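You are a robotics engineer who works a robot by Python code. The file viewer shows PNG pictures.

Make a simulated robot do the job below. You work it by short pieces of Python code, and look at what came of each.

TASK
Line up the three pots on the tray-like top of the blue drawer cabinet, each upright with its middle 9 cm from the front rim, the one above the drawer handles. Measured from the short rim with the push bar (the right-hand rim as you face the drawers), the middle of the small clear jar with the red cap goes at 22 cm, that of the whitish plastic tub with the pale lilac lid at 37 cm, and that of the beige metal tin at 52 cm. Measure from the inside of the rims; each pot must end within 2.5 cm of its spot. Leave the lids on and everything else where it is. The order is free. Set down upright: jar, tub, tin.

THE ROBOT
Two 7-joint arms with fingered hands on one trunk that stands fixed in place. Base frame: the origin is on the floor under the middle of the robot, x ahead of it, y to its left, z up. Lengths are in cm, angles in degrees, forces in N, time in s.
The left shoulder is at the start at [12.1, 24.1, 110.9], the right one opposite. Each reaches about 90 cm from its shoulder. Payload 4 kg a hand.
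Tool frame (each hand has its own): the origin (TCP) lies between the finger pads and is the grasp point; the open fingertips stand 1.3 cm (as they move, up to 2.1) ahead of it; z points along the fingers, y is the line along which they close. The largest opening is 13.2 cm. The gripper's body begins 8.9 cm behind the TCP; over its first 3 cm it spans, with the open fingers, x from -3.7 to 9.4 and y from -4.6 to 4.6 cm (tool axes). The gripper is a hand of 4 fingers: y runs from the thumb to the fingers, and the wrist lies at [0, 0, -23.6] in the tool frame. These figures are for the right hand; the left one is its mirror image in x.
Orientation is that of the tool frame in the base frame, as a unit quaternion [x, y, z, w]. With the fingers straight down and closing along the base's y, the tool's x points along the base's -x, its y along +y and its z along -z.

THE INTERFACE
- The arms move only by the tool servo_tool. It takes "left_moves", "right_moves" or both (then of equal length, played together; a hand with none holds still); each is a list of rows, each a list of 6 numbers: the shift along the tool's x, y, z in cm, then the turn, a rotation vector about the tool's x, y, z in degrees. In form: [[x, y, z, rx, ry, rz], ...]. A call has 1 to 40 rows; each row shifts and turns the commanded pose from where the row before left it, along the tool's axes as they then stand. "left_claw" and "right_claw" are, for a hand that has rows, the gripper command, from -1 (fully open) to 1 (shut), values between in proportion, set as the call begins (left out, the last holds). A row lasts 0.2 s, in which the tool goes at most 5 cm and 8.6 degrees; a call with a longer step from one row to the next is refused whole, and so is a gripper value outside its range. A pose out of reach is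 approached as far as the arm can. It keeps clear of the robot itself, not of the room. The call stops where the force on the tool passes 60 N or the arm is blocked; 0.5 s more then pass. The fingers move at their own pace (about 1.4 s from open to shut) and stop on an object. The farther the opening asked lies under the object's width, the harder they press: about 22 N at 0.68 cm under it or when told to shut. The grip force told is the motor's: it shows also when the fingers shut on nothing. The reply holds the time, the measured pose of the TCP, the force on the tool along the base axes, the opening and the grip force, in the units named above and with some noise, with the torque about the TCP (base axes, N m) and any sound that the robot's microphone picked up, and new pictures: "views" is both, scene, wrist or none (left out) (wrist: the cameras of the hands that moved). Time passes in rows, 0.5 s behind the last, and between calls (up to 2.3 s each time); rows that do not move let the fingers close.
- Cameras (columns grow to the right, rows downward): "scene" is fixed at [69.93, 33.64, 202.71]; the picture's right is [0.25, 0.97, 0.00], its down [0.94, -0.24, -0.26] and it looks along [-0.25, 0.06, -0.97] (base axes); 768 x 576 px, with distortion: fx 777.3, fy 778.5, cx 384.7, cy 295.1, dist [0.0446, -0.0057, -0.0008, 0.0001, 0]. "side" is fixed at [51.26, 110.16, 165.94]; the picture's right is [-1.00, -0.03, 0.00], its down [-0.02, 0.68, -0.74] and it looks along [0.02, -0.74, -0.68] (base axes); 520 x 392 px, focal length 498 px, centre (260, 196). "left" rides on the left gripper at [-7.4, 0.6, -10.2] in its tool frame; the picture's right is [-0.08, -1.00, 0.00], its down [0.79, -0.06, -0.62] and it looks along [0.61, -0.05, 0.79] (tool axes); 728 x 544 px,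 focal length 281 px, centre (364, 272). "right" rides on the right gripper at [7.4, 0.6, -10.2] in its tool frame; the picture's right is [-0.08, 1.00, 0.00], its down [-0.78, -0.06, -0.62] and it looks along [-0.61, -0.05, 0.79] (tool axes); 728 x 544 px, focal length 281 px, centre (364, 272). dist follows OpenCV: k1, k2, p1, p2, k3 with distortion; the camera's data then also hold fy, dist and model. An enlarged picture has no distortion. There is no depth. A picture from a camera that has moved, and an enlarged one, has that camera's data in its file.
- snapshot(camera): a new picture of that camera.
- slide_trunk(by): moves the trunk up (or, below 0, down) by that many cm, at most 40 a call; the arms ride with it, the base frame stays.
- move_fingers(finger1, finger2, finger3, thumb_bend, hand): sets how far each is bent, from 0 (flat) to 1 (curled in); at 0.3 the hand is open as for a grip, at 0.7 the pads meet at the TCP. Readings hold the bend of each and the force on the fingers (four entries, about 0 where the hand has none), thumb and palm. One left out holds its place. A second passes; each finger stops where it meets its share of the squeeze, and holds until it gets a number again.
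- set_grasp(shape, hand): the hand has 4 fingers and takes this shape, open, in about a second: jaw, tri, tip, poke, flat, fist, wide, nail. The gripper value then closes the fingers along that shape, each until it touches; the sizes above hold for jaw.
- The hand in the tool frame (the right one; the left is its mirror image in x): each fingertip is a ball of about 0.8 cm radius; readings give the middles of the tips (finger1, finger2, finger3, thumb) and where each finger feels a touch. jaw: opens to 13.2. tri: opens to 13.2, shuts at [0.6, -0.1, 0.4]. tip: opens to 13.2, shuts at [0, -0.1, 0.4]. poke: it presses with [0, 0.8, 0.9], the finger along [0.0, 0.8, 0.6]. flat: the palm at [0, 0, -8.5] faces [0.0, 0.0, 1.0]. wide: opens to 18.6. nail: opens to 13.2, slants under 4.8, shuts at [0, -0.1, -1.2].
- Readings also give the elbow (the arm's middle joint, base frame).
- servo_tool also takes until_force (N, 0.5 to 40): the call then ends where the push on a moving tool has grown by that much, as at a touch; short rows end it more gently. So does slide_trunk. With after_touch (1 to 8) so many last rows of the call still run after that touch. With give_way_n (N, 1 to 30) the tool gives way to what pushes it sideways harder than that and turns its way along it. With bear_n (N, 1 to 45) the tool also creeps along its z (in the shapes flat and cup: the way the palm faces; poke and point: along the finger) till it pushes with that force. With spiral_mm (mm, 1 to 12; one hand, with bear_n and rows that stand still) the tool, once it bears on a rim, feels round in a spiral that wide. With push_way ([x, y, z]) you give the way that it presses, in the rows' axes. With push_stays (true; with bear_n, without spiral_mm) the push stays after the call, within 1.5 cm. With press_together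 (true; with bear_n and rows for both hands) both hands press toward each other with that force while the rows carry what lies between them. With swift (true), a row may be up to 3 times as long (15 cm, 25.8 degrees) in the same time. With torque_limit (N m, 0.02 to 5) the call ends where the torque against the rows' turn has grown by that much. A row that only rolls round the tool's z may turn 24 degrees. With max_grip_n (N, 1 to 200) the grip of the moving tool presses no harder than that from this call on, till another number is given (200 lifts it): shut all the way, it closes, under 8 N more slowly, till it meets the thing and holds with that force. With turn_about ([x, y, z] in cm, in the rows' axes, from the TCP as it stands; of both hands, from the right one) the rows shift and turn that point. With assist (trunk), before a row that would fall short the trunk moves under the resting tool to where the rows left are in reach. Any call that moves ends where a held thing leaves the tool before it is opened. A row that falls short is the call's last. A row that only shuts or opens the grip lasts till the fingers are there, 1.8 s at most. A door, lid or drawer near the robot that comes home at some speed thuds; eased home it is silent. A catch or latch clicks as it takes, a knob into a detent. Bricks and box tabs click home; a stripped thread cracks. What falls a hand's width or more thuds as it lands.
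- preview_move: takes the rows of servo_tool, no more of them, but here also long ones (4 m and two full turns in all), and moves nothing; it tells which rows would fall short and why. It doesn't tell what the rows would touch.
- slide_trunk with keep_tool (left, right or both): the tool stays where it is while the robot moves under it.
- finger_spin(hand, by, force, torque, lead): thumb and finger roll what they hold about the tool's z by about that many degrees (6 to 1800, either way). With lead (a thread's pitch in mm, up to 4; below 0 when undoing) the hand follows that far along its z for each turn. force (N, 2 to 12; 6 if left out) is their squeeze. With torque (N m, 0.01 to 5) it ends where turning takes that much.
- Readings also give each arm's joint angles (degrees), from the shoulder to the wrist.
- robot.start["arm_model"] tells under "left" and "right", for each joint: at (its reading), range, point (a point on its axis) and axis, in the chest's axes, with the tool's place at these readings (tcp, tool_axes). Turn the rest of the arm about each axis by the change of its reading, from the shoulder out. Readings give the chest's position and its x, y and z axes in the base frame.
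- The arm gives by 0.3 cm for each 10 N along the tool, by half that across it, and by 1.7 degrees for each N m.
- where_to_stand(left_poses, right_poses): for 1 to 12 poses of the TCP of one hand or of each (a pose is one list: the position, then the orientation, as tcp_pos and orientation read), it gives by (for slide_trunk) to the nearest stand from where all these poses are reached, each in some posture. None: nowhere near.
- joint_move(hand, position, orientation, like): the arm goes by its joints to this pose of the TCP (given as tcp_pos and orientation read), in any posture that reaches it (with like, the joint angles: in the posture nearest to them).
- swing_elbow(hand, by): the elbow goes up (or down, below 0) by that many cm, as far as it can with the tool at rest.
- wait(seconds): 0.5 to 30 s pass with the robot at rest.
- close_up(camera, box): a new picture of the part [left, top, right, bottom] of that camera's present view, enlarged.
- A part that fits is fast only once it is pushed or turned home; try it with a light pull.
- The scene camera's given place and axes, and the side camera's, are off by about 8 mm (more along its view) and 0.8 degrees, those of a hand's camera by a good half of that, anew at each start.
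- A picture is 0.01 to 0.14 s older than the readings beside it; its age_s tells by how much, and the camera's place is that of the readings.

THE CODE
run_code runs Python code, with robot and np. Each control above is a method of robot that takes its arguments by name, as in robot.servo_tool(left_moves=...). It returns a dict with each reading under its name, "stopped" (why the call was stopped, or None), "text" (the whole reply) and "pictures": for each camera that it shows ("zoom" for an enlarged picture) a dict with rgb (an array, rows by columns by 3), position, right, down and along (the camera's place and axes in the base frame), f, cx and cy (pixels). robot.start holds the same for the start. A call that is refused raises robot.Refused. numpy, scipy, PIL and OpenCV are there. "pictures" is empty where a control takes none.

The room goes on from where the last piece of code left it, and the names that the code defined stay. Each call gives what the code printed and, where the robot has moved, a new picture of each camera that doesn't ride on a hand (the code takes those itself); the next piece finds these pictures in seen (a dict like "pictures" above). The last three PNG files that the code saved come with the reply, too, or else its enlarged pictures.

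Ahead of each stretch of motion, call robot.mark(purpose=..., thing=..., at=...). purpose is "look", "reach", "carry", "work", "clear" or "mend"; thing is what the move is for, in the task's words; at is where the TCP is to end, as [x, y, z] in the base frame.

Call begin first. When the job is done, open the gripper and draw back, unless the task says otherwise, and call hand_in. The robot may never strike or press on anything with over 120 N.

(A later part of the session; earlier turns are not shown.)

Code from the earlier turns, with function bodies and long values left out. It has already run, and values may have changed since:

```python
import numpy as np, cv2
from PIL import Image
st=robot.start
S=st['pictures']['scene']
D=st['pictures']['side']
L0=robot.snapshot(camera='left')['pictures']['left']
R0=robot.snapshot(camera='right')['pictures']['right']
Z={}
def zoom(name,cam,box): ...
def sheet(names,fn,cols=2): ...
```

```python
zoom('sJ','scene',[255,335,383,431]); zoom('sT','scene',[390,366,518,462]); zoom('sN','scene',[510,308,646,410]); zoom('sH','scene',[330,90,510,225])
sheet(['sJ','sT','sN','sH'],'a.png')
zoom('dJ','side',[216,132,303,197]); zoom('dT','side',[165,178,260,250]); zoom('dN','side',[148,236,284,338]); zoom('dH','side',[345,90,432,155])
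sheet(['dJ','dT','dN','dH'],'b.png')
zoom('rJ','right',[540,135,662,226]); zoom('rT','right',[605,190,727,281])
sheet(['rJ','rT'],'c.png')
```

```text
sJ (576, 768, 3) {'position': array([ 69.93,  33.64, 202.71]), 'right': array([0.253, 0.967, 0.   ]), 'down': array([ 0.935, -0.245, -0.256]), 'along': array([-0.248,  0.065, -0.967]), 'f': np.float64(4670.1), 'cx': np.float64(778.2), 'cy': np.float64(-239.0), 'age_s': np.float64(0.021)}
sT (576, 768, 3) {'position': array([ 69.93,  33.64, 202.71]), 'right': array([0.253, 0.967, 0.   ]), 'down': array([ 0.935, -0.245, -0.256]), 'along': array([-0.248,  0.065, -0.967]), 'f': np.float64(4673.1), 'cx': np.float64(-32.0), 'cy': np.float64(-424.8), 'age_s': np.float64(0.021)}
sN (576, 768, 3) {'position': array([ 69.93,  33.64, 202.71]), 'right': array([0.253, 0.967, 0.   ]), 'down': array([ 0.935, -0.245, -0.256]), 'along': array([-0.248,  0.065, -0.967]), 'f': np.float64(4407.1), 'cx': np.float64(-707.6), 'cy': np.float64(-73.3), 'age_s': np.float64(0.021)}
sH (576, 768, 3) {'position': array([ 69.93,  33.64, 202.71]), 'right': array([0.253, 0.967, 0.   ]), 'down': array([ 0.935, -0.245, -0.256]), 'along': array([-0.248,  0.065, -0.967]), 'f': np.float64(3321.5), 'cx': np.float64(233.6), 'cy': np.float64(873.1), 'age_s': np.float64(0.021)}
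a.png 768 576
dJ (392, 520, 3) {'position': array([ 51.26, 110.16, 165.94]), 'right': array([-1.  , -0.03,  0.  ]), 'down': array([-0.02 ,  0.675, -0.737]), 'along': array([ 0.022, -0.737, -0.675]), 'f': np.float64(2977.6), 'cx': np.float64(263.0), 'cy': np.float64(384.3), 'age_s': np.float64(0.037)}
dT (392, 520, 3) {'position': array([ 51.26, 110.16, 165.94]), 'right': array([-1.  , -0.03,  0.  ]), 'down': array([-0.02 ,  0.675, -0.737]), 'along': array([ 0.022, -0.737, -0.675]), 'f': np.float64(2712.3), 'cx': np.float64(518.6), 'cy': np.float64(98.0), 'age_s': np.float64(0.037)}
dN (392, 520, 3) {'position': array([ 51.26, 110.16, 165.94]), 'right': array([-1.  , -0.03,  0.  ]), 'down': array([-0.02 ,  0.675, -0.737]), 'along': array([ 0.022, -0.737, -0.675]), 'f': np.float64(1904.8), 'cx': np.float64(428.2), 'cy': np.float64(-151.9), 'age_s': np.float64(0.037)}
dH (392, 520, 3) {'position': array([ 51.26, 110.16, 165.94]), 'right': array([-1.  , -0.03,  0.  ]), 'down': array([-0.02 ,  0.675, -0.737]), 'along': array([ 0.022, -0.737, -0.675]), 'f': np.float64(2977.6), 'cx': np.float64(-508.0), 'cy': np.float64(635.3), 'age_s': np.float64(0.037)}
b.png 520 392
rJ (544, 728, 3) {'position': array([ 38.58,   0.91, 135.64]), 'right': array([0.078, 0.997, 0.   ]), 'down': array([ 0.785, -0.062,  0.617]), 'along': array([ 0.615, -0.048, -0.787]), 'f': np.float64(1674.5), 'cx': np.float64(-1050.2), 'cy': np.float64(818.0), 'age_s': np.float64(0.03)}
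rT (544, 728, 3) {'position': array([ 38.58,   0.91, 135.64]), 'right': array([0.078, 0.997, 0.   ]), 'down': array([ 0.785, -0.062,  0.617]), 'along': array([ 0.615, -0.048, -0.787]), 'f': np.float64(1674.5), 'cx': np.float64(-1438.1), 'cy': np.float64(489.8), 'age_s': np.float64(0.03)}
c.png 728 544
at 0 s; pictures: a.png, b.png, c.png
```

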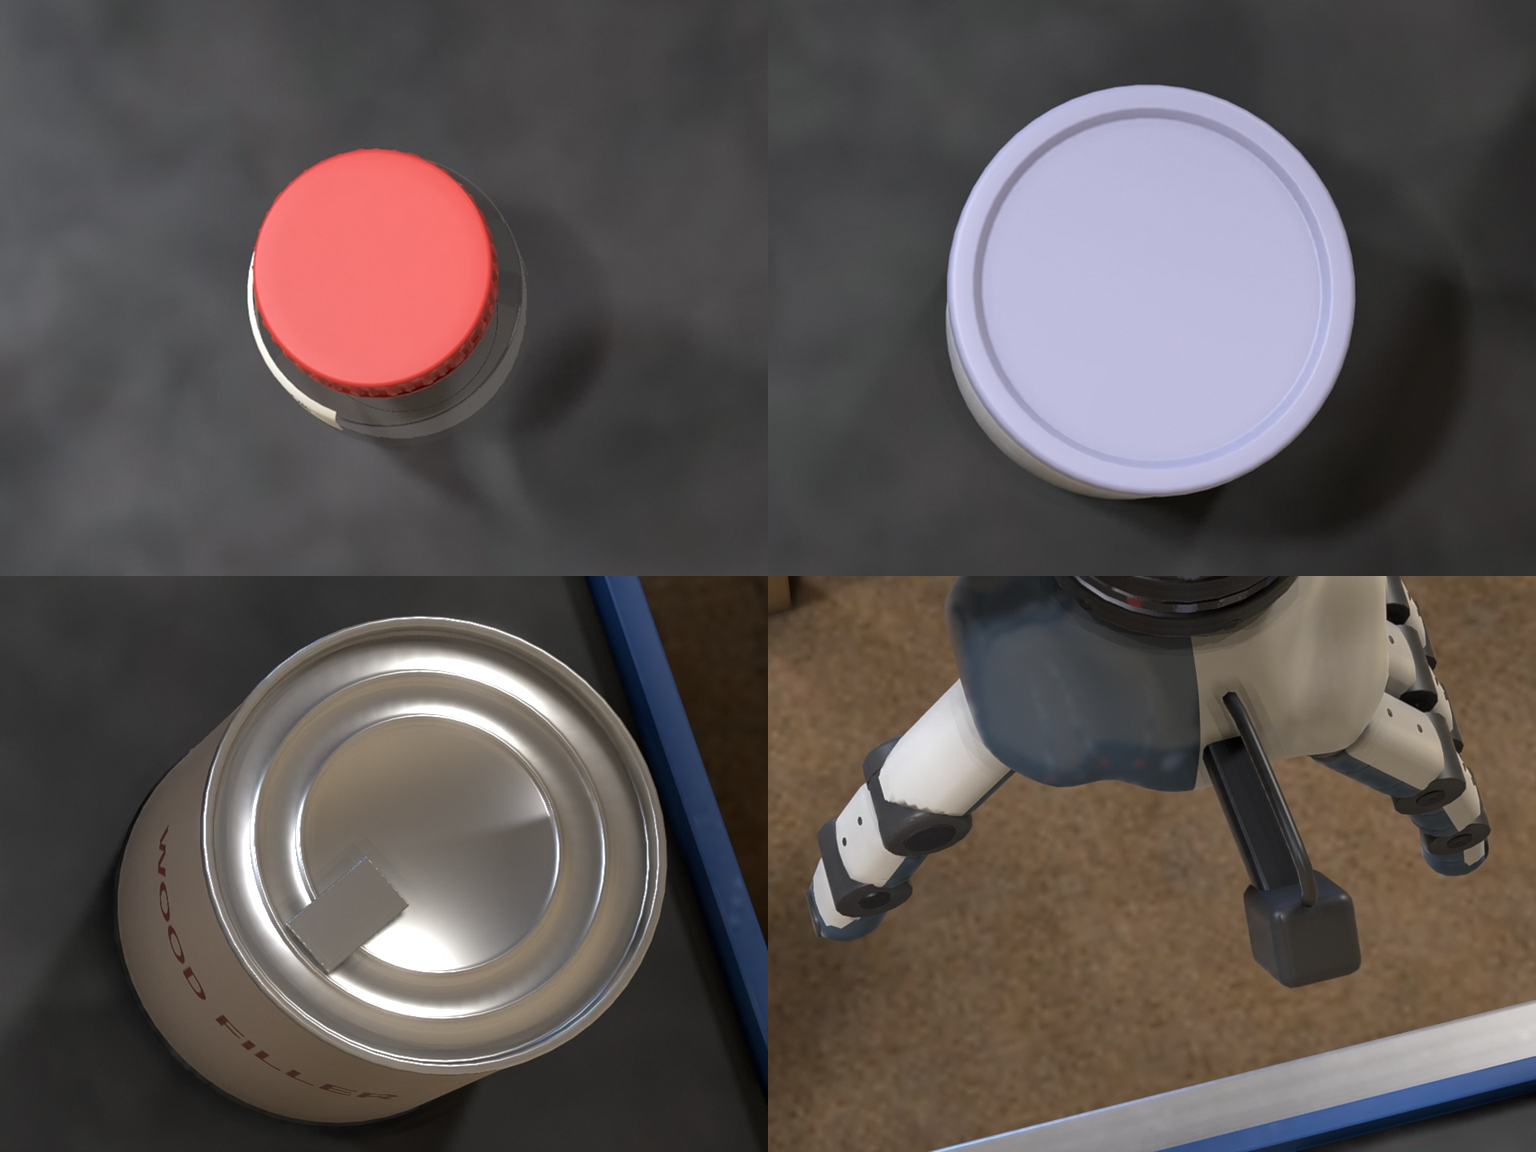

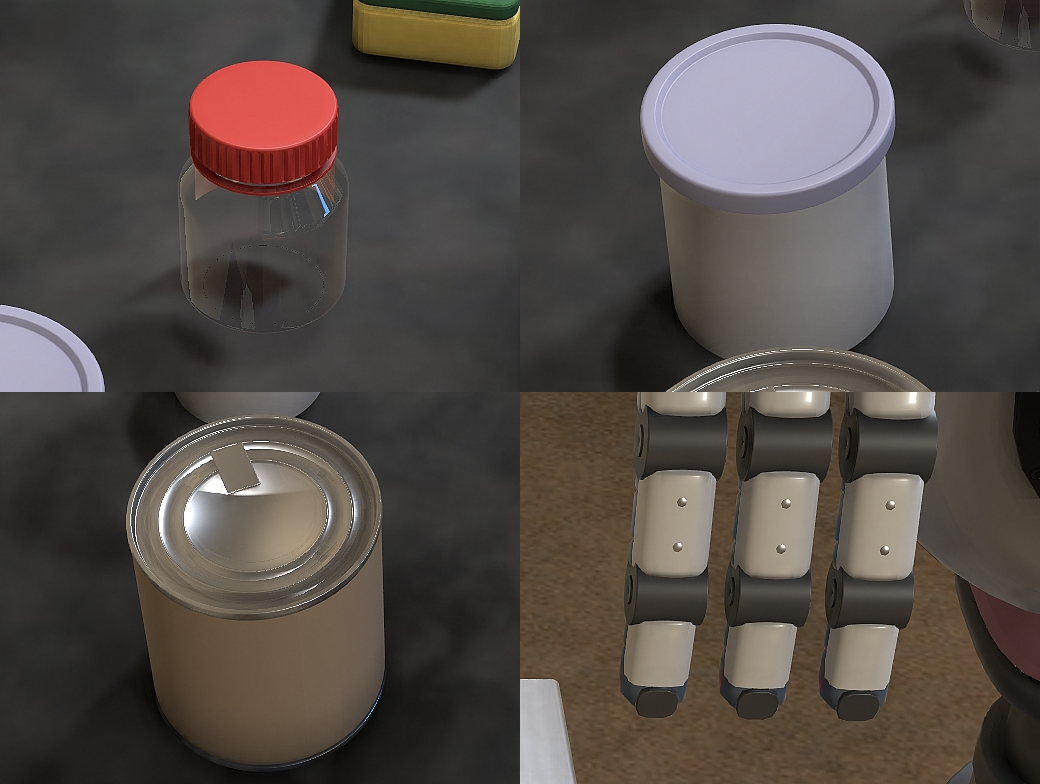

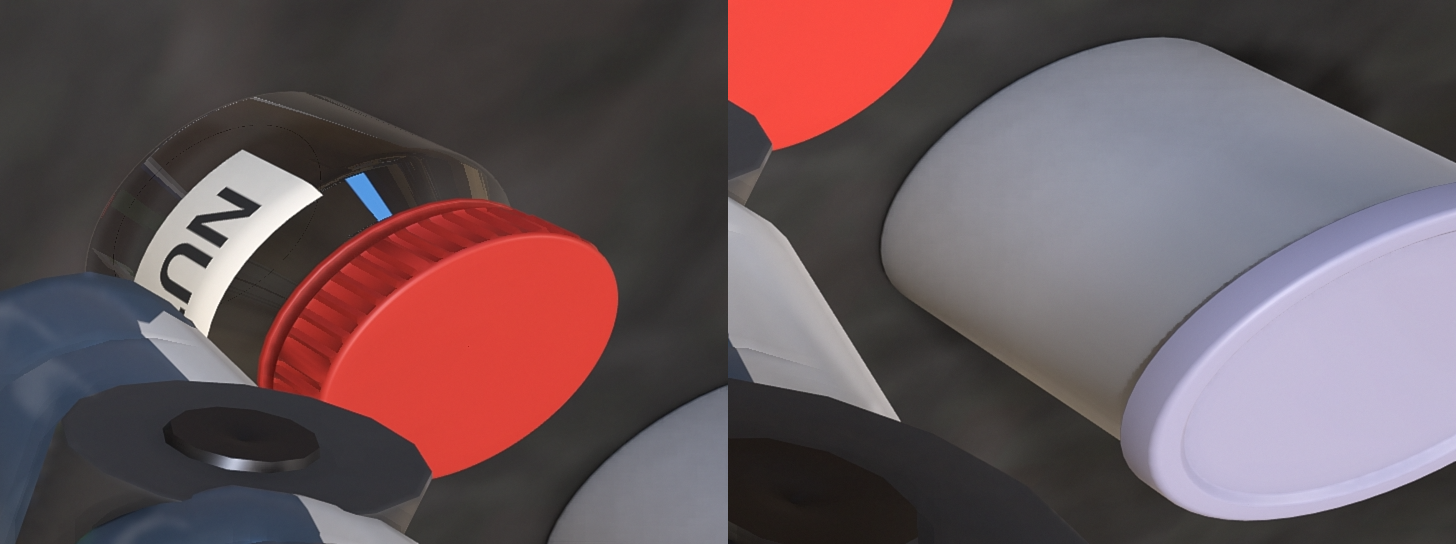

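```python
from scipy.optimize import least_squares
from scipy.spatial.transform import Rotation as Rot
camof={'s':0,'d':1,'l':2,'r':3}
def camRT(p,c):
    R=np.array([p['right'],p['down'],p['along']],float).T
    u,_,vt=np.linalg.svd(R); R=u@vt
    return np.array(p['position'])+R@c[:3], R@Rot.from_rotvec(np.radians(c[3:])).as_matrix()
def proj(p,c,X):
    o,R=camRT(p,c); q=(np.atleast_2d(X)-o)@R
    return np.c_[p['f']*q[:,0]/q[:,2]+p['cx'],p['f']*q[:,1]/q[:,2]+p['cy']]
def back(p,c,uv,z):
    o,R=camRT(p,c); uv=np.atleast_2d(uv).astype(float)
    d=np.c_[(uv[:,0]-p['cx'])/p['f'],(uv[:,1]-p['cy'])/p['f'],np.ones(len(uv))]@R.T
    return o+d*((z-o[2])/d[:,2])[:,None]
cor=[('sFR','FR',1,(245,277)),('sFR','FR',0,(268,290)),('sFL','FL',1,(400,248)),('sBL','BL',1,(389,307)),('sBL','BL',0,(366,302)),
('dFR','FR',1,(240,175)),('dFR','FR',0,(236,197)),('dFL','FL',1,(278,207)),('dBL','BL',1,(208,193)),('dBR','BR',1,(226,159)),('dBR','BR',0,(228,181)),
('lFL','FL',1,(240,235)),('lFL','FL',0,(262,209)),('lFR','FR',1,(449,305)),('lFR','FR',0,(410,286)),('rFR','FR',1,(358,96)),('rBR','BR',1,(305,348)),('rBR','BR',0,(306,322))]
circ=[('sJ',0,[(255,268),(373,149),(493,268),(374,387)]),('sT',1,[(181,288),(382,85),(587,288),(384,491)]),('sN',2,[(201,267),(430,41),(666,267),(436,496)]),
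('dJ',0,[(190,105),(338,105),(264,61),(264,150)]),('dT',1,[(121,110),(375,108),(252,24),(243,197)]),('dN',2,[(127,123),(382,120),(260,23),(250,225)]),
('rJ',0,[(325,390),(370,318),(440,262),(530,235),(590,245),(618,298),(595,365),(520,437),(440,477)]),('rT',1,[(422,460),(472,365),(592,260),(512,520),(672,480)])]
tips=[('sH',[36.16,38.57,125.57],(82,339)),('sH',[38.48,53.55,125.42],(684,274)),('dH',[38.48,53.55,125.42],(135,298)),('dH',[36.18,53.55,125.45],(237,301)),('dH',[33.88,53.55,125.42],(337,303))]
free=[('sFR',0,(440,115)),('dFR',0,(336,318)),('lFR',0,(22,418)),('sFL',1,(153,200)),('dFL',1,(386,150)),('lFL',1,(597,422))]
def corner(t,n,top):
    x,y,yaw,W,Ln,zt,zf=t; a=np.radians(yaw); ex=np.array([np.cos(a),np.sin(a)]); ey=np.array([-np.sin(a),np.cos(a)])
    p=np.array([x,y])+ex*W*(n[0]=='B')+ey*Ln*(n[1]=='L')
    return np.r_[p,zt if top else zf]
def res(v):
    C=v[:24].reshape(4,6); t=v[24:31]; P=v[31:43].reshape(3,4); F=v[43:49].reshape(2,3); r=[]
    for k in range(4):
        s=1 if k<2 else .55
        r+=list(C[k,:3]/(np.array([.45,.45,.7])*s))+list(C[k,3:]/(.5*s))
    for n,cn,top,uv in cor: r+=list((proj(Z[n],C[camof[n[0]]],corner(t,cn,top))[0]-uv)/3)
    for n,i,pts in circ:
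        q=back(Z[n],C[camof[n[0]]],pts,P[i,2]); r+=list((np.linalg.norm(q[:,:2]-P[i,:2],axis=1)-P[i,3])/.08)
    for n,X,uv in tips: r+=list((proj(Z[n],C[camof[n[0]]],np.array(X))[0]-uv)/9)
    for n,i,uv in free: r+=list((proj(Z[n],C[camof[n[0]]],F[i])[0]-uv)/4)
    return np.array(r)
v0=np.r_[np.zeros(24),[35,5,0,45,65,95,94],[50,28,100,2.5,60,45,103,4.5,58,62,105,5],[30,10,90,30,65,90]]
sol=least_squares(res,v0); v=sol.x
np.set_printoptions(precision=2,suppress=True,linewidth=150)
print(v[:24].reshape(4,6));print(v[24:31]);print(v[31:43].reshape(3,4));print(v[43:]);print(sol.fun[24:], sol.cost)
print(np.sqrt(np.diag(np.linalg.inv(sol.jac.T@sol.jac)))[24:43])
CC=v[:24].reshape(4,6); tray=v[24:31]; pots=v[31:43].reshape(3,4)
```

```text
[[ 0.14 -0.39 -0.1  -0.67 -0.05 -0.14]
 [-0.31 -0.49 -0.33 -0.19 -0.07 -0.09]
 [ 0.11  0.02  0.47 -0.17  0.15  0.11]
 [ 0.05  0.07  0.23 -0.05 -0.06  0.14]]
[36.29  4.79  0.24 44.27 66.3  97.62 96.54]
[[ 54.15  29.03 104.73   2.51]
 [ 62.65  44.55 105.38   4.2 ]
 [ 59.98  62.15 107.51   5.07]]
[32.14  8.83 93.42 31.83 66.95 93.47]
[ 1.15  0.24 -1.46 -0.52  0.14  1.16 -0.47 -1.    1.12  0.52 -0.14  0.29  0.31  0.26  0.07 -0.01 -0.1  -0.35 -0.34  0.04  0.19 -0.01 -1.49 -2.68
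  1.81  3.15  0.74 -0.82 -0.76  0.98  0.24  0.11  0.52 -0.21 -0.94  0.43  0.03  0.14  0.09  0.24  0.05 -0.41  0.05 -0.2   0.24 -0.34  0.3  -0.24
  0.08  0.31 -0.19 -0.2  -0.17  0.13  0.04  0.11 -0.43 -0.32  0.4   0.4  -0.15 -0.24  0.29 -0.28 -0.   -0.02  0.11 -0.53  0.33  0.32 -1.81  1.34
  1.24 -0.7  -0.1  -1.08 -0.39  0.2  -0.11  0.17 -0.34 -0.07 -0.39  0.04  0.02  0.12  0.36 -0.14 -0.03 -0.11 -0.36  0.14  0.92 -0.09 -0.23 -0.67] 28.03919938098445
[0.16 0.2  0.15 0.2  0.27 0.21 0.21 0.14 0.14 0.17 0.02 0.15 0.14 0.18 0.03 0.15 0.16 0.18 0.04]
at 0 s; pictures: none, as the robot has not moved
```

```python
def tri(obs):
    A=np.zeros((3,3));b=np.zeros(3)
    for p,c,uv in obs:
        o,R=camRT(p,c); d=R@np.array([(uv[0]-p['cx'])/p['f'],(uv[1]-p['cy'])/p['f'],1]); d/=np.linalg.norm(d)
        M=np.eye(3)-np.outer(d,d); A+=M; b+=M@o
    return np.linalg.solve(A,b)
tcp0=np.array(st['left_tcp_pos'])
for n,a,b in [('thPIP',(1147,705),(170,261)),('thDIP',(1112,565),(110,324)),('f1PIP',(112,535),(662,221)),('f1DIP',(222,396),(696,265))]:
    X=tri([(L0,CC[2],np.array(a)/2),(Z['sH'],CC[0],b)]); print(n,(X-tcp0)*[-1,1,-1])
def ring(x,y,z,r): a=np.linspace(0,2*np.pi,90); return np.c_[x+r*np.cos(a),y+r*np.sin(a),np.full(90,z)]
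def over(n,rings):
    im=Z[n]['rgb'].copy()
    for rg in rings:
        for u in proj(Z[n],CC[camof[n[0]]],ring(*rg)): cv2.circle(im,(int(round(u[0])),int(round(u[1]))),1,(0,255,0),-1)
    Z['o'+n]={'rgb':im}
zf=tray[6]
over('dJ',[(*pots[0],),(*pots[0,:2],zf,2.95),(*pots[0,:2],101.8,2.95)]); over('dT',[(*pots[1],),(*pots[1,:2],zf,3.95)]); over('dN',[(*pots[2],),(*pots[2,:2],zf,5.07)]); over('rT',[(*pots[1],),(*pots[1,:2],zf,3.95)])
sheet(['odJ','odT','odN','orT'],'a.png')
a=np.radians(tray[2]); ex=np.array([np.cos(a),np.sin(a)]); ey=np.array([-np.sin(a),np.cos(a)])
goal=np.array([tray[:2]+9*ex+d*ey for d in (22,37,52)]); print(goal)
q=[0,1,0,0]
poses=[[*pots[0,:2],100.5,*q],[*goal[0],100.5,*q],[*goal[0],110,*q],[*pots[1,:2],111,*q],[*pots[1,:2],102,*q],[*goal[1],102,*q],[*pots[2,:2],113,*q],[*pots[2,:2],105,*q],[*goal[2],105,*q]]
print(robot.where_to_stand(left_poses=[[float(x) for x in p] for p in poses])['text'])
def rows_from(pts,start):
    out=[];c=np.array(start,float)
    for p in pts:
        d=np.array(p[:3])-c; out.append([float(-d[0]),float(d[1]),float(-d[2]),0,0,0]); c=np.array(p[:3],float)
    return out
print(robot.preview_move(left_moves=rows_from([[*pots[0,:2],110]]+poses,tcp0))['text'])
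```

```text
thPIP [-1.33 -5.52 -5.29]
thDIP [-1.09 -7.02 -2.05]
f1PIP [-3.29  5.88 -5.39]
f1DIP [-3.19  7.18 -2.08]
a.png 728 544
[[45.2  26.83]
 [45.14 41.83]
 [45.07 56.83]]
by: None
left hand would fall short: row 1, 2, 3, 4, 5, 7 (row 1: the arm would meet the robot's body; short by 29.3 cm and 0.0 degrees; another posture of the arm reaches the last pose; with assist the robot looks for a place from which the rows are in reach)
left fingertips at the last pose, as now bent (base frame): [[47.3, 64.3, 104.4], [45.0, 64.3, 104.4], [42.7, 64.3, 104.4], [45.0, 49.3, 104.5]]
at 0 s; pictures: scene, side, a.png
```

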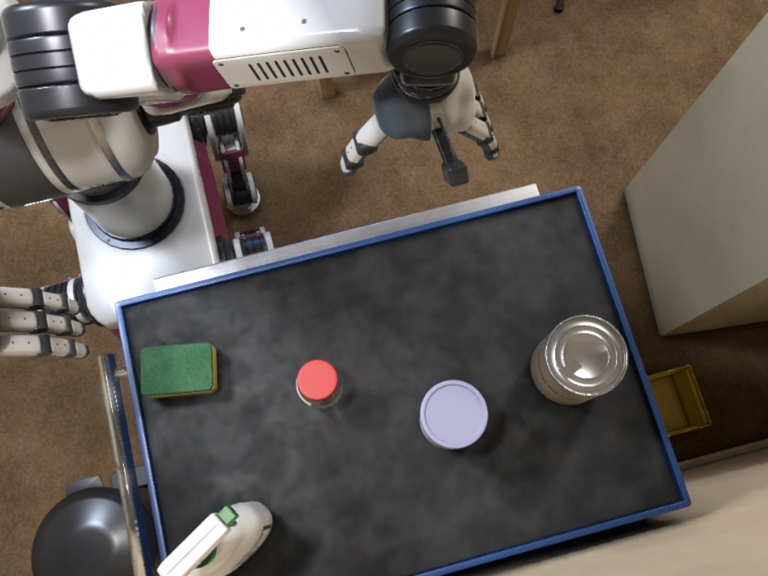

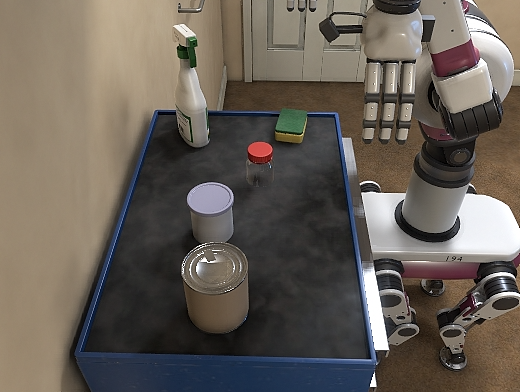

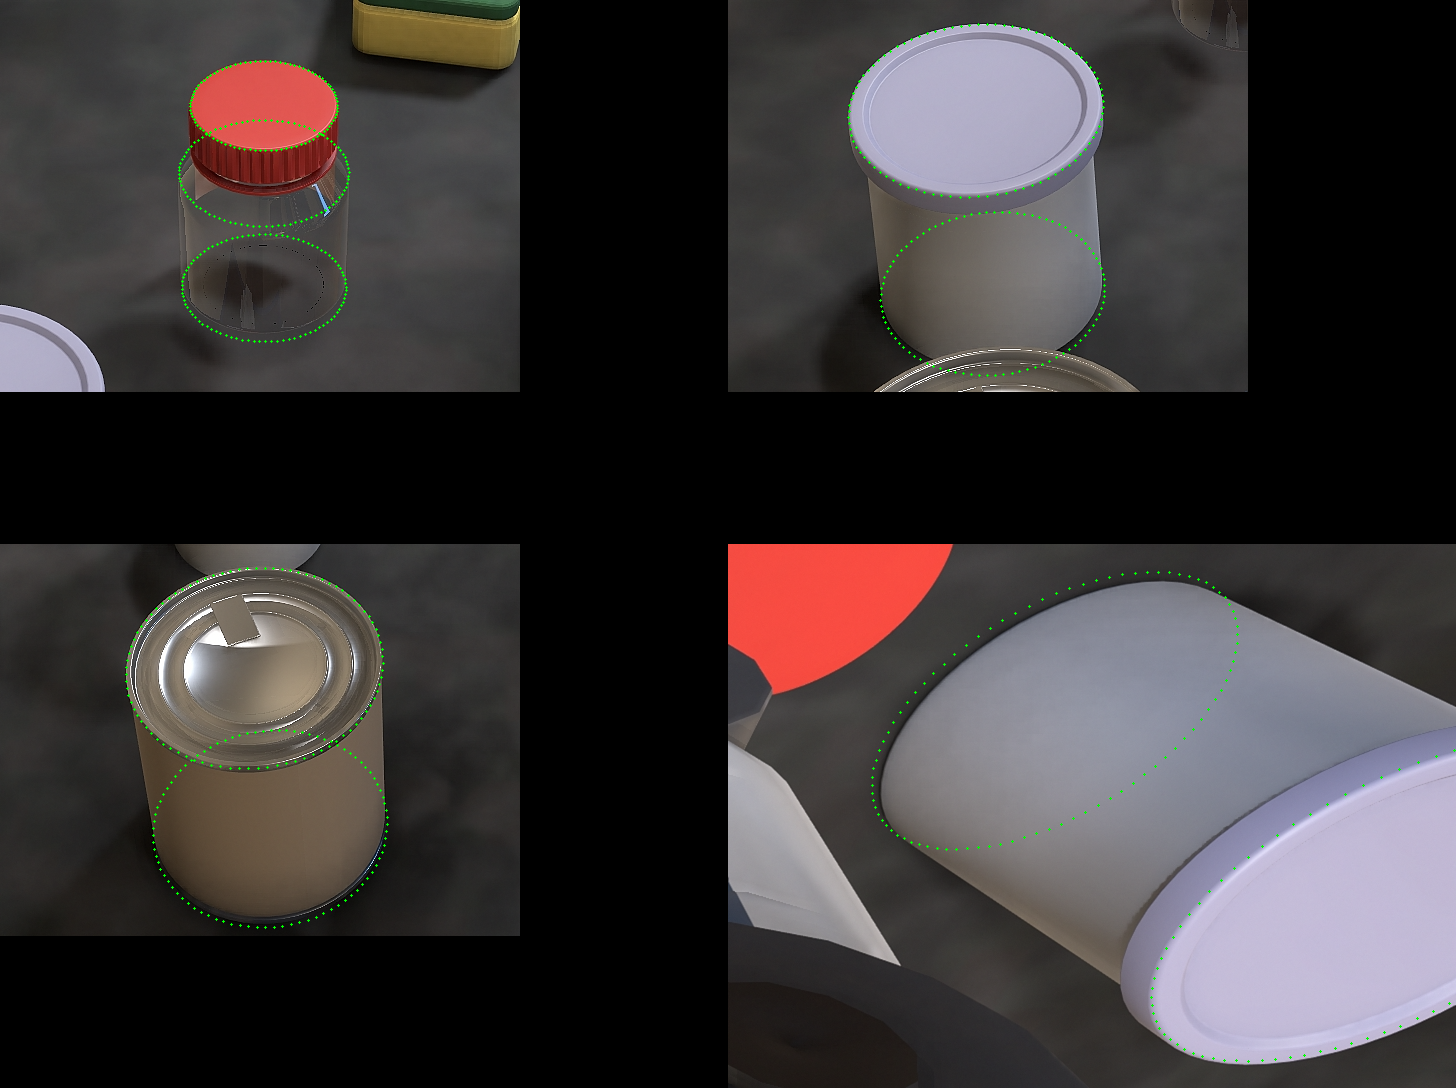

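```python
def ori(yaw=0,tilt=0,tdir=0):
    # straight down, yawed about base z; then tilted so fingers point outward along azimuth tdir
    R=Rot.from_euler('z',yaw,degrees=True)*Rot.from_quat([0,1,0,0])
    ax=np.array([np.sin(np.radians(tdir)),-np.cos(np.radians(tdir)),0])
    return Rot.from_rotvec(ax*np.radians(tilt))*R
def P(p,R): return [float(x) for x in list(p)+list(R.as_quat())]
for p in poses:
    print(np.round(p[:3],1),[ (y,robot.where_to_stand(left_poses=[P(p[:3],ori(y))]).get('by')) for y in (-90,0,90,180)])
for p in poses[:3]:
    print('R',np.round(p[:3],1),[ (y,robot.where_to_stand(right_poses=[P(p[:3],ori(y))]).get('by')) for y in (-90,0,90,180)])
```

```text
[ 54.1  29.  100.5] [(-90, 0.0), (0, 0.0), (90, 0.0), (180, 0.0)]
[ 45.2  26.8 100.5] [(-90, 0.0), (0, 0.0), (90, 0.0), (180, 0.0)]
[ 45.2  26.8 110. ] [(-90, 0.0), (0, 0.0), (90, 0.0), (180, 0.0)]
[ 62.6  44.6 111. ] [(-90, -10.0), (0, -10.0), (90, -10.0), (180, -10.0)]
[ 62.6  44.6 102. ] [(-90, -10.0), (0, -10.0), (90, -10.0), (180, -10.0)]
[ 45.1  41.8 102. ] [(-90, 0.0), (0, 0.0), (90, 0.0), (180, 0.0)]
[ 60.   62.1 113. ] [(-90, None), (0, None), (90, None), (180, None)]
[ 60.   62.1 105. ] [(-90, -10.0), (0, -10.0), (90, -10.0), (180, -10.0)]
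[ 45.1  56.8 105. ] [(-90, 0.0), (0, 0.0), (90, 0.0), (180, 0.0)]
R [ 54.1  29.  100.5] [(-90, None), (0, None), (90, None), (180, None)]
R [ 45.2  26.8 100.5] [(-90, None), (0, None), (90, None), (180, None)]
R [ 45.2  26.8 110. ] [(-90, None), (0, None), (90, None), (180, None)]
at 0 s; pictures: scene, side
```

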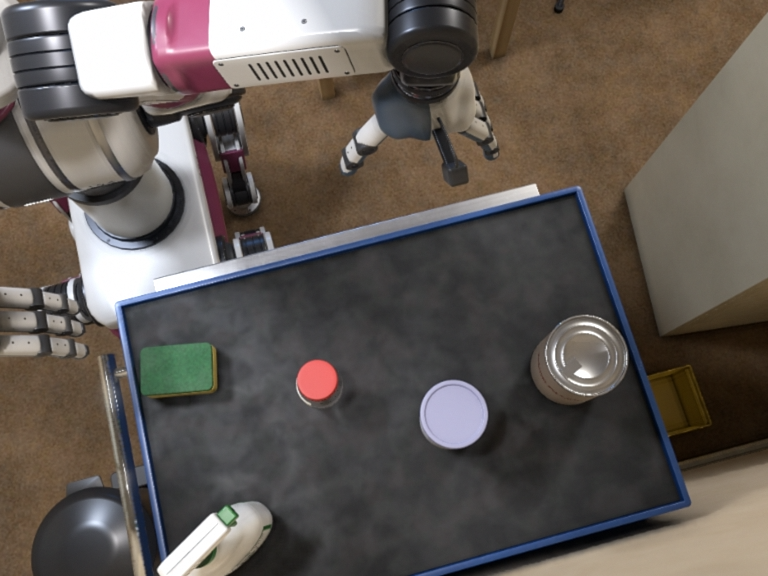

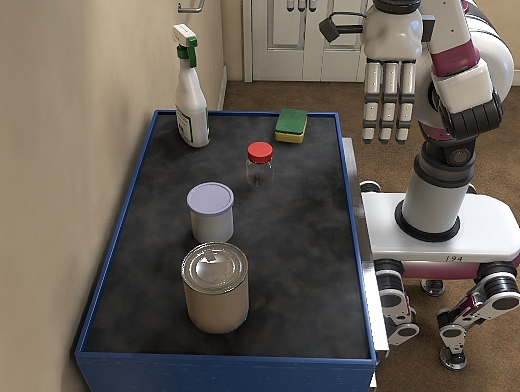

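```python
AM=st['arm_model']['left']
chp=np.array(st['chest position']); chR=np.array(st['chest axes']).T
print(chR, chp+chR@np.array(AM['tcp']))
def fk(q,chp=chp,chR=chR,AM=AM):
    R=np.eye(3);t=np.zeros(3);pts=[]
    for i in range(7):
        p=np.array(AM['point'][i]);a=np.array(AM['axis'][i]);a=a/np.linalg.norm(a)
        pts.append(chp+chR@(R@p+t))
        Ri=Rot.from_rotvec(a*np.radians(q[i]-AM['at'][i])).as_matrix()
        t=t+R@(p-Ri@p);R=R@Ri
    return chp+chR@(R@np.array(AM['tcp'])+t), chR@R@np.array(AM['tool_axes']).T, np.array(pts)
print(fk(st['left_joint angles']))
lo,hi=np.array(AM['range']).T
def ik(p,R,q0,w=0.002):
    def f(q):
        x,M,_=fk(q); return np.r_[x-p,30*Rot.from_matrix(R.as_matrix().T@M).as_rotvec(),w*(q-q0)]
    s=least_squares(f,np.clip(q0,lo+1,hi-1),bounds=(lo,hi)); return s.x,np.linalg.norm(s.fun[:6])
qs=np.array(st['left_joint angles'])
for q0 in (qs,[120,40,-60,100,0,-90,0],[80,70,-30,100,0,-90,0],[60,40,0,100,0,-90,0]):
  print('seed',q0)
  for nm,p,R in [('jar',[54.15,29,101],ori(0,10)),('jarG',[45.2,26.8,101],ori(0,10)),('tub',[62.65,44.5,102],ori(0,30)),('tubG',[45.2,41.8,102],ori(0,30)),('tin',[60,62.1,103],ori(0,35)),('tinG',[45.2,56.8,103],ori(0,35))]:
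    q,e=ik(np.array(p),R,np.array(q0,float)); print(nm,q.round(0),round(e,2),'elbow',fk(q)[2][3].round(0))
```

```text
[[ 0.96  0.    0.27]
 [ 0.    1.    0.  ]
 [-0.27  0.    0.96]] [ 36.06  46.27 125.81]
(array([ 36.08,  46.27, 125.8 ]), array([[-1.,  0.,  0.],
       [ 0.,  1.,  0.],
       [-0.,  0., -1.]]), array([[ 11.97,  17.07, 110.86],
       [ 11.97,  24.17, 110.86],
       [ 16.34,  21.12, 119.67],
       [ 27.26,  16.9 , 140.87],
       [ 30.97,  25.73, 145.39],
       [ 36.06,  46.26, 149.44],
       [ 36.06,  46.27, 143.93]]))
seed [ 169.6  -17.2  -82.6   91.2   28.9 -100.8   13.9]
jar [170. -23. -29. 114.  46. -52.  43.] 0.74 elbow [ 28.  12. 139.]
jarG [170. -23. -34. 124.  52. -54.  30.] 6.54 elbow [ 28.  12. 139.]
tub [147. -17. -60. 104.  85. -62.   6.] 0.0 elbow [ 38.  17. 132.]
tubG [160. -23. -67. 137.  83. -65. -18.] 0.0 elbow [ 32.  13. 137.]
tin [152.  13. -61.  86.  75. -60.  -1.] 0.0 elbow [ 36.  34. 134.]
tinG [162.   4. -73. 117.  79. -65. -25.] 0.0 elbow [ 32.  29. 138.]
seed [120, 40, -60, 100, 0, -90, 0]
jar [170. -23. -29. 114.  46. -52.  43.] 0.74 elbow [ 28.  12. 139.]
jarG [170. -23. -34. 124.  52. -54.  30.] 6.54 elbow [ 28.  12. 139.]
tub [168.   3. -33. 104.  52. -33.  22.] 0.0 elbow [ 30.  28. 140.]
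tubG [160. -23. -67. 137.  83. -65. -18.] 0.0 elbow [ 32.  13. 137.]
tin [168.  24. -44.  86.  46. -42.  11.] 0.0 elbow [ 28.  40. 137.]
tinG [170.   7. -67. 117.  72. -55. -22.] 0.0 elbow [ 28.  31. 141.]
seed [80, 70, -30, 100, 0, -90, 0]
jar [170. -23. -29. 114.  46. -52.  43.] 0.74 elbow [ 28.  12. 139.]
jarG [170. -23. -34. 124.  52. -54.  30.] 6.54 elbow [ 28.  12. 139.]
tub [170.   6. -30. 104.  46. -31.  26.] 0.0 elbow [ 29.  29. 140.]
tubG [ 109.  -23. -112.  137.  100. -115.  -17.] 0.11 elbow [ 45.  13. 114.]
tin [170.  27. -41.  86.  40. -40.  15.] 0.0 elbow [ 27.  41. 137.]
tinG [163.   4. -72. 117.  78. -63. -25.] 0.0 elbow [ 31.  30. 139.]
seed [60, 40, 0, 100, 0, -90, 0]
jar [170. -23. -29. 114.  46. -52.  43.] 0.74 elbow [ 28.  12. 139.]
jarG [170. -23. -34. 124.  52. -54.  30.] 6.54 elbow [ 28.  12. 139.]
tub [170.   6. -30. 104.  46. -31.  26.] 0.0 elbow [ 29.  29. 140.]
tubG [160. -23. -67. 137.  83. -65. -18.] 0.0 elbow [ 32.  13. 137.]
tin [169.  25. -43.  86.  44. -41.  13.] 0.0 elbow [ 28.  41. 137.]
tinG [157.   2. -76. 117.  82. -70. -26.] 0.0 elbow [ 34.  29. 137.]
at 0 s; pictures: none, as the robot has not moved
```

```python
rng=np.random.default_rng(0)
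def iks(p,R,n=40):
    out=[]
    for k in range(n):
        q,e=ik(np.array(p,float),R,rng.uniform(lo,hi),w=0.0005)
        if e<0.05: out.append(q)
    return out
for nm,p,R in [('start',tcp0,ori()),('jar',[54.15,29,101],ori(0,10)),('jarG',[45.2,26.8,101],ori(0,10)),('tub',[62.65,44.5,102],ori(0,30)),('tubG',[45.2,41.8,102],ori(0,30)),('tin',[60,62.1,103],ori(0,35)),('tinG',[45.2,56.8,103],ori(0,35))]:
    o=iks(p,R,30); o.sort(key=lambda q:q[2]); print(nm)
    for q in o[::max(1,len(o)//8)]: print('  ',q.round(0),'elbow',fk(q)[2][3].round(0))
```

```text
start
   [ 167.  -17.  -86.   91. -149.  103. -168.] elbow [ 29.  17. 140.]
   [ 170.  -17.  -82.   91. -151.  101. -165.] elbow [ 27.  17. 141.]
   [ 170.  -17.  -82.   91.   29. -101.   15.] elbow [ 27.  17. 141.]
   [ 170.  -17.  -82.   91.   29. -101.   15.] elbow [ 27.  17. 141.]
   [ 170.  -17.  -82.   91.   29. -101.   15.] elbow [ 27.  17. 141.]
jar
   [ -11.  133. -147.  115.  -63.  -66.  135.] elbow [ 26.  48. 132.]
   [ -29.  123. -122.  115.  -74.  -81.  141.] elbow [ 28.  52. 124.]
   [ -36.  121. -113.  115.  -77.  -86.  142.] elbow [ 28.  52. 122.]
   [170.  45.  31. 115. -62. -64. 134.] elbow [ 25.  47. 132.]
   [170.  45.  31. 115. -62. -64. 134.] elbow [ 25.  47. 132.]
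   [170.  45.  31. 115. -62. -64. 134.] elbow [ 25.  47. 132.]
   [163.  51.  41. 115. 112.  72. -42.] elbow [ 26.  50. 129.]
   [157.  55.  51. 115. 109.  77. -40.] elbow [ 27.  51. 126.]
   [133.  61.  80. 115. 100.  91. -36.] elbow [ 29.  53. 119.]
   [132.  61.  82. 115. 100.  92. -36.] elbow [ 29.  53. 119.]
   [119.  61.  98. 115.  96.  99. -35.] elbow [ 31.  53. 116.]
   [ 115.   61.  102.  115.  -85. -101.  145.] elbow [ 31.  53. 115.]
   [105.  59. 116. 115.  91. 107. -35.] elbow [ 32.  52. 112.]
   [  93.   55.  131.  115.  -93. -115.  145.] elbow [ 34.  51. 108.]
jarG
   [  -1.  127. -147.  133.  -65.  -69.  147.] elbow [ 21.  50. 131.]
   [  -4.  125. -143.  133.  -66.  -71.  148.] elbow [ 21.  51. 130.]
   [ -28.  115. -115.  133.  -73.  -87.  154.] elbow [ 25.  54. 122.]
   [170.  59.  44. 133. 111.  76. -29.] elbow [ 23.  52. 128.]
   [156.  64.  61. 133. 108.  85. -26.] elbow [ 24.  54. 123.]
   [134.  67.  87. 133. 104.  95. -24.] elbow [ 27.  54. 118.]
   [125.  67.  96. 133. 103.  98. -23.] elbow [ 27.  54. 117.]
   [106.  64. 118. 133. 100. 107. -21.] elbow [ 29.  54. 112.]
tub
   [ -25.  107. -129.  104.   90.   69.  -61.] elbow [ 21.  56. 119.]
   [ -46.  104. -103.  104.  -94.  -75.  119.] elbow [ 22.  57. 116.]
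   [135. -21. -75. 104.  95. -76.   6.] elbow [ 41.  14. 126.]
   [ 167.    1.  -35.  104. -123.   36. -162.] elbow [ 31.  26. 140.]
   [170.  67.  30. 104.  97.  60. -61.] elbow [ 21.  55. 123.]
   [170.  67.  30. 104. -83. -60. 119.] elbow [ 21.  55. 123.]
   [140.  75.  70. 104. -93. -74. 119.] elbow [ 22.  57. 116.]
   [ 104.   75.  112.  104. -100.  -83.  118.] elbow [ 23.  57. 112.]
   [  80.   69.  143.  104. -107.  -93.  116.] elbow [ 25.  56. 107.]
   [ 77.  68. 147. 104.  72.  95. -65.] elbow [ 26.  55. 106.]
tubG
   [  11.   74. -139.  137.  -95. -103.  126.] elbow [ 14.  58. 103.]
   [-35.  80. -99. 137. -91. -91. 127.] elbow [ 10.  59. 109.]
   [162. -22. -65. 137. -97.  63. 162.] elbow [ 31.  14. 137.]
   [170. -18. -58. 137.  79. -54. -16.] elbow [ 28.  16. 140.]
   [156. 100.  71. 137. -92. -93. 127.] elbow [ 11.  58. 108.]
   [132. 100.  92. 137. -91. -88. 127.] elbow [  9.  59. 110.]
   [118. 100. 105. 137.  90.  86. -53.] elbow [  9.  58. 111.]
   [ 80. 105. 137. 137. -87. -76. 127.] elbow [  7.  58. 116.]
   [ 66. 111. 147. 137.  96.  68. -54.] elbow [  6.  57. 120.]
tin
   [  -3.   95. -147.   86.  -85.  -69.   88.] elbow [ 16.  58. 114.]
   [-66.  93. -79.  86. -90. -74.  89.] elbow [ 17.  58. 112.]
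   [138.   7. -76.  86.  92. -76.  -3.] elbow [ 41.  31. 128.]
   [170.  27. -41.  86.  40. -40.  15.] elbow [ 27.  41. 137.]
   [168.  86.  43.  86. -87. -70.  88.] elbow [ 16.  58. 114.]
   [130.  87.  84.  86.  91.  73. -91.] elbow [ 16.  58. 113.]
   [ 95.  87. 121.  86. -91. -75.  89.] elbow [ 17.  58. 112.]
   [ -4. 147. 146.  86.  21. -35.  28.] elbow [ 24.  44. 136.]
   [ 72.  85. 147.  86.  86.  78. -92.] elbow [ 17.  58. 110.]
tinG
   [  20.   59. -129.  117. -108. -115.   92.] elbow [15. 55. 95.]
   [129.   0. -95. 117. -81. 100. 154.] elbow [ 44.  27. 124.]
   [154.   2. -78. 117. -96.  73. 154.] elbow [ 35.  28. 136.]
   [159.   3. -74. 117.  81. -68. -26.] elbow [ 33.  29. 138.]
   [148. 111.  82. 117. -93. -90.  97.] elbow [  5.  57. 104.]
   [111. 112. 107. 117. -85. -76.  96.] elbow [  2.  57. 111.]
   [ 99. 114. 115. 117. -82. -70.  96.] elbow [  1.  57. 114.]
   [ 82. 118. 124. 117. 103.  62. -86.] elbow [  0.  56. 118.]
   [ 31. 147. 132. 117. -13. -26.  46.] elbow [  7.  45. 138.]
   [  44.  137.  134.  117.  136.   33. -108.] elbow [  3.  49. 133.]
at 0 s; pictures: none, as the robot has not moved
```

```python
def sim(q0,q1,n=11):
    for s in np.linspace(0,1,n):
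        x,M,pts=fk(q0+s*(q1-q0)); print('  %.1f'%s,'tcp',x.round(0),'z',M[:,2].round(2),'y',M[:,1].round(2),'wrist',pts[5].round(0),'elbow',pts[3].round(0))
for yaw in (0,-30):
  for seed in ([165,50,45,110,-65,-75,130],[135,60,80,110,-80,-92,140]):
    q,e=ik(np.array([54.15,29.03,112]),ori(yaw),np.array(seed,float),w=0.003); print(yaw,q.round(0),e); sim(qs,q,7)
```

```text
0 [165.  43.  48.  95. -51. -92. 127.] 0.0009346813212305597
  0.0 tcp [ 36.  46. 126.] z [ 0.  0. -1.] y [0. 1. 0.] wrist [ 36.  46. 149.] elbow [ 27.  17. 141.]
  0.2 tcp [ 38.  46. 117.] z [-0.32 -0.18 -0.93] y [-0.1   0.98 -0.15] wrist [ 45.  50. 139.] elbow [ 29.  23. 141.]
  0.3 tcp [ 39.  43. 110.] z [-0.56 -0.19 -0.81] y [-0.11  0.98 -0.16] wrist [ 52.  48. 129.] elbow [ 30.  28. 140.]
  0.5 tcp [ 41.  40. 106.] z [-0.65 -0.09 -0.75] y [-0.01  0.99 -0.11] wrist [ 57.  42. 123.] elbow [ 30.  33. 139.]
  0.7 tcp [ 45.  36. 104.] z [-0.59  0.03 -0.81] y [ 0.11  0.99 -0.04] wrist [ 59.  36. 123.] elbow [ 30.  37. 137.]
  0.8 tcp [ 50.  32. 106.] z [-0.36  0.07 -0.93] y [0.12 0.99 0.03] wrist [ 58.  30. 128.] elbow [ 29.  42. 135.]
  1.0 tcp [ 54.  29. 112.] z [ 0. -0. -1.] y [0. 1. 0.] wrist [ 54.  29. 136.] elbow [ 27.  46. 133.]
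0 [ 141.   51.   83.   95.  -65. -108.  137.] 0.0008457089173422525
  0.0 tcp [ 36.  46. 126.] z [ 0.  0. -1.] y [0. 1. 0.] wrist [ 36.  46. 149.] elbow [ 27.  17. 141.]
  0.2 tcp [ 38.  43. 114.] z [-0.46 -0.23 -0.86] y [-0.08  0.97 -0.21] wrist [ 49.  49. 134.] elbow [ 31.  23. 139.]
  0.3 tcp [ 39.  39. 106.] z [-0.77 -0.18 -0.62] y [-0.03  0.97 -0.24] wrist [ 57.  43. 121.] elbow [ 34.  29. 137.]
  0.5 tcp [ 41.  35. 102.] z [-0.85  0.03 -0.53] y [ 0.17  0.96 -0.21] wrist [ 61.  34. 114.] elbow [ 36.  34. 134.]
  0.7 tcp [ 44.  31. 101.] z [-0.72  0.19 -0.67] y [ 0.35  0.93 -0.11] wrist [ 61.  26. 116.] elbow [ 36.  39. 131.]
  0.8 tcp [ 49.  28. 104.] z [-0.42  0.16 -0.89] y [0.32 0.95 0.02] wrist [ 59.  24. 125.] elbow [ 35.  44. 128.]
  1.0 tcp [ 54.  29. 112.] z [ 0. -0. -1.] y [0. 1. 0.] wrist [ 54.  29. 136.] elbow [ 32.  49. 124.]
-30 [162.  45.  53.  95. -53. -94.  99.] 0.001426901418609363
  0.0 tcp [ 36.  46. 126.] z [ 0.  0. -1.] y [0. 1. 0.] wrist [ 36.  46. 149.] elbow [ 27.  17. 141.]
  0.2 tcp [ 38.  45. 116.] z [-0.34 -0.19 -0.92] y [-0.02  0.98 -0.19] wrist [ 46.  50. 138.] elbow [ 29.  23. 141.]
  0.3 tcp [ 39.  43. 109.] z [-0.59 -0.2  -0.78] y [ 0.04  0.96 -0.27] wrist [ 53.  48. 128.] elbow [ 31.  28. 140.]
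  0.5 tcp [ 41.  40. 105.] z [-0.69 -0.08 -0.72] y [ 0.2   0.93 -0.3 ] wrist [ 57.  41. 122.] elbow [ 31.  33. 138.]
  0.7 tcp [ 45.  36. 103.] z [-0.61  0.05 -0.79] y [ 0.4   0.88 -0.25] wrist [ 59.  35. 122.] elbow [ 31.  38. 136.]
  0.8 tcp [ 49.  32. 105.] z [-0.37  0.08 -0.92] y [ 0.52  0.84 -0.13] wrist [ 58.  30. 127.] elbow [ 30.  42. 134.]
  1.0 tcp [ 54.  29. 112.] z [ 0. -0. -1.] y [0.5  0.87 0.  ] wrist [ 54.  29. 136.] elbow [ 28.  47. 131.]
-30 [ 139.   51.   86.   95.  -67. -110.  108.] 0.0013153377223032807
  0.0 tcp [ 36.  46. 126.] z [ 0.  0. -1.] y [0. 1. 0.] wrist [ 36.  46. 149.] elbow [ 27.  17. 141.]
  0.2 tcp [ 38.  43. 114.] z [-0.48 -0.23 -0.85] y [-0.    0.97 -0.26] wrist [ 50.  49. 134.] elbow [ 31.  23. 139.]
  0.3 tcp [ 39.  39. 106.] z [-0.78 -0.17 -0.6 ] y [ 0.09  0.92 -0.37] wrist [ 58.  43. 120.] elbow [ 34.  29. 137.]
  0.5 tcp [ 41.  35. 101.] z [-0.86  0.05 -0.51] y [ 0.3   0.85 -0.43] wrist [ 61.  33. 113.] elbow [ 36.  34. 133.]
  0.7 tcp [ 44.  30. 100.] z [-0.73  0.2  -0.66] y [ 0.54  0.75 -0.37] wrist [ 61.  25. 116.] elbow [ 36.  39. 130.]
  0.8 tcp [ 49.  27. 104.] z [-0.43  0.17 -0.89] y [ 0.66  0.73 -0.18] wrist [ 59.  24. 125.] elbow [ 35.  44. 127.]
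  1.0 tcp [ 54.  29. 112.] z [ 0. -0. -1.] y [0.5  0.87 0.  ] wrist [ 54.  29. 136.] elbow [ 32.  49. 124.]
at 0 s; pictures: none, as the robot has not moved
```

```python
noz=tri([(S,CC[0],(228,515)),(D,CC[1],(192,40))]); print('nozzle',noz)
rt=np.array(st['right_tcp_pos']); rseg=np.array([rt+[0,7.5,0]+[0,0,k] for k in range(0,10,2)]+[rt+[0,0,k] for k in range(10,28,3)])
for p,yaw,tilt in [([54.15,29.03,116],0,0),([54.15,29.03,119],0,0),([53,31,118],0,0),([52,32,119],0,0),([54,31,117],0,10),([54,30,117],-20,0),([54,30,117],0,-10),([50,33,121],0,0)]:
  for seed in ([170,35,30,95,-45,-80,120],):
    q,e=ik(np.array(p,float),ori(yaw,tilt),np.array(seed,float),w=0.003)
    T=[fk(qs+s*(q-qs)) for s in np.linspace(0,1,21)]
    hp=np.array([[t[0]+t[1]@np.array(o) for o in ([0,0,0],[0,8,1],[0,-8,1],[-8,0,-10],[0,0,-12],[0,0,-23.6])] for t in T]).reshape(-1,3)
    print(p,yaw,tilt,q.round(0),round(e,2),'min tcp z %.1f'%min(t[0][2] for t in T),'min hand z %.1f'%hp[:,2].min(),'noz %.1f'%np.linalg.norm(hp-noz,axis=1).min(),'right %.1f'%np.linalg.norm(hp[:,None]-rseg,axis=2).min())
```

```text
nozzle [ 67.88  18.23 122.89]
[54.15, 29.03, 116] 0 0 [170.  38.  43.  89. -45. -94. 122.] 0.0 min tcp z 107.3 min hand z 106.1 noz 12.4 right 18.6
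[54.15, 29.03, 119] 0 0 [170.  37.  45.  84. -44. -99. 121.] 0.0 min tcp z 109.1 min hand z 107.7 noz 12.5 right 17.1
[53, 31, 118] 0 0 [ 170.   42.   47.   88.  -48. -100.  122.] 0.0 min tcp z 108.2 min hand z 106.6 noz 14.3 right 18.7
[52, 32, 119] 0 0 [ 170.   44.   50.   88.  -49. -103.  123.] 0.0 min tcp z 108.5 min hand z 106.7 noz 15.1 right 18.7
[54, 31, 117] 0 10 [170.  48.  52.  97. -57. -93. 128.] 0.0 min tcp z 105.4 min hand z 103.9 noz 14.3 right 19.6
[54, 30, 117] -20 0 [170.  39.  44.  88. -46. -96. 101.] 0.0 min tcp z 107.9 min hand z 105.5 noz 11.2 right 18.1
[54, 30, 117] 0 -10 [ 169.   30.   34.   78.  -35. -101.  112.] 0.0 min tcp z 110.5 min hand z 109.1 noz 12.8 right 18.6
[50, 33, 121] 0 0 [ 170.   47.   56.   88.  -51. -109.  125.] 0.0 min tcp z 109.2 min hand z 107.1 noz 16.0 right 18.4
at 0 s; pictures: none, as the robot has not moved
```

```python
best=[]
for k in range(500):
    p=np.array([rng.uniform(46,56),rng.uniform(28,38),rng.uniform(108,118)]); yaw=rng.uniform(-40,20); tilt=rng.uniform(0,25); td=rng.uniform(-180,180)
    R=ori(yaw,tilt,td)
    q,e=ik(p,R,np.array([168,35,30,90,-40,-85,110.]),w=0.003)
    if e>0.05 or q[2]<0: continue
    T=[fk(qs+s*(q-qs)) for s in np.linspace(0,1,13)]
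    dip=p[2]-min(t[0][2] for t in T)
    best.append((dip,p.round(1),round(yaw),round(tilt),round(td),q.round(0)))
best.sort(key=lambda b:b[0])
for b in best[:14]: print('%.1f'%b[0],*b[1:])
```

```text
2.1 [ 47.4  35.3 109.2] -4 25 159 [ 170.   34.   25.   94.  -41. -101.  109.]
2.7 [ 54.7  36.  110. ] -39 25 177 [ 155.   34.   35.   70.  -41. -110.   67.]
2.9 [ 54.9  36.1 109.4] 15 10 149 [169.  32.  22.  86. -41. -89. 122.]
2.9 [ 48.8  33.2 109.2] 5 24 -161 [168.  39.  25.  89. -31. -99. 114.]
3.2 [ 48.8  36.2 111.2] -19 22 150 [ 170.   36.   29.   92.  -45. -104.   96.]
3.2 [ 54.2  37.6 110.5] 17 12 -162 [169.  37.  23.  81. -36. -94. 119.]
3.5 [ 54.9  35.2 111.5] -6 15 131 [168.  30.  27.  85. -45. -95. 105.]
3.8 [ 49.2  29.9 108.2] -11 19 113 [170.  34.  37. 106. -51. -92. 120.]
3.8 [ 54.5  28.9 109.5] -9 14 103 [170.  26.  31.  96. -46. -85. 114.]
3.8 [ 52.6  36.2 113.6] -11 20 131 [ 170.   30.   28.   86.  -47. -101.  100.]
3.8 [ 51.4  36.2 111.9] -12 21 -159 [ 165.   40.   30.   79.  -35. -105.   94.]
3.8 [ 52.5  30.  111.7] -40 23 123 [ 166.   26.   36.   90.  -47. -100.   83.]
3.9 [ 48.9  36.  109.9] -17 16 149 [ 170.   43.   34.   96.  -49. -101.  102.]
3.9 [ 50.   35.  112.4] 12 23 128 [ 170.   33.   33.   93.  -50. -103.  131.]
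at 0 s; pictures: none, as the robot has not moved
```

```python
def rows_between(poses):
    out=[]
    for (p0,R0),(p1,R1) in zip(poses[:-1],poses[1:]):
        out.append([float(x) for x in np.r_[R0.inv().apply(np.array(p1,float)-np.array(p0,float)),np.degrees((R0.inv()*R1).as_rotvec())]])
    return out
Rs=Rot.from_quat(st['left_orientation'])
def pv(seq,hand='left',start=None):
    start=start or (np.array(st[hand+'_tcp_pos']),Rot.from_quat(st[hand+'_orientation']))
    r=robot.preview_move(**{hand+'_moves':rows_between([start]+seq)}); print('   ',r['text'].split('\n')[0]); return r
for t1,t2 in ((35,25),(30,20),(40,35)):
    A=ori(0,t1);B=ori(0,t2); print(t1,t2)
    r=pv([([55,62.15,113],A),([60,62.15,103],A),([60,62.15,106],A),([45.1,56.8,106],A),([45.1,56.8,103],A),([45.1,56.8,114],A),([60,44.5,111],B),([62.65,44.55,102],B),([62.65,44.55,105],B),([45.1,41.8,105],B),([45.1,41.8,102],B),([45.1,41.8,114],B)])
print(r.keys())
for yaw,tilt,td in ((0,40,-60),(-45,45,-45),(-60,50,-60),(0,45,-90)):
    A=ori(yaw,tilt,td); print('L jar',yaw,tilt,td)
    pv([([50,34,112],A),([54.15,29,101],A),([54.15,29,104],A),([45.2,26.8,104],A),([45.2,26.8,101],A)])
for yaw,tilt,td in ((0,35,60),(-120,40,60),(-90,35,70),(0,35,90)):
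    A=ori(yaw,tilt,td); print('R jar',yaw,tilt,td)
    pv([([50,24,112],A),([54.15,29,101],A),([54.15,29,104],A),([45.2,26.8,104],A),([45.2,26.8,101],A)],'right')
```

```text
35 25
    left hand would fall short: row 10, 11, 12 (row 10: the arm would meet the robot's body; short by 5.0 cm and 0.0 degrees; another posture of the arm reaches the last pose; with assist the robot looks for a place from which the rows are in reach)
30 20
    left hand would fall short: row 10, 11, 12 (row 10: the arm would meet the robot's body; short by 4.4 cm and 0.0 degrees; another posture of the arm reaches the last pose; with assist the robot looks for a place from which the rows are in reach)
40 35
    left hand would fall short: row 7, 10, 11, 12 (row 7: the arm would meet the robot's body; short by 1.2 cm and 0.0 degrees; another posture of the arm reaches the last pose; with assist the robot looks for a place from which the rows are in reach)
dict_keys(['stopped', 'text', 'left hand would fall short', 'left fingertips at the last pose, as now bent (base frame)', 'pictures'])
L jar 0 40 -60
    left hand would fall short: row 4 (row 4: the arm would meet the robot's body; short by 1.6 cm and 0.0 degrees; another posture of the arm reaches the last pose; with assist the robot looks for a place from which the rows are in reach)
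L jar -45 45 -45
    left hand would fall short: row 1, 2, 3, 4, 5 (row 1: the arm would meet the robot's body; short by 22.8 cm and 62.0 degrees; another posture of the arm reaches the last pose; with assist the robot looks for a place from which the rows are in reach)
L jar -60 50 -60
    left hand would fall short: row 1, 2, 3, 4, 5 (row 1: the arm would meet the robot's body; short by 22.8 cm and 75.0 degrees; another posture of the arm reaches the last pose; with assist the robot looks for a place from which the rows are in reach)
L jar 0 45 -90
    every row is in reach
R jar 0 35 60
    every row is in reach
R jar -120 40 60
    right hand would fall short: row 2 (row 2: the arm would meet the robot's body; short by 2.1 cm and 0.0 degrees; another posture of the arm reaches the last pose; with assist the robot looks for a place from which the rows are in reach)
R jar -90 35 70
    every row is in reach
R jar 0 35 90
    every row is in reach
at 0 s; pictures: scene, side
```

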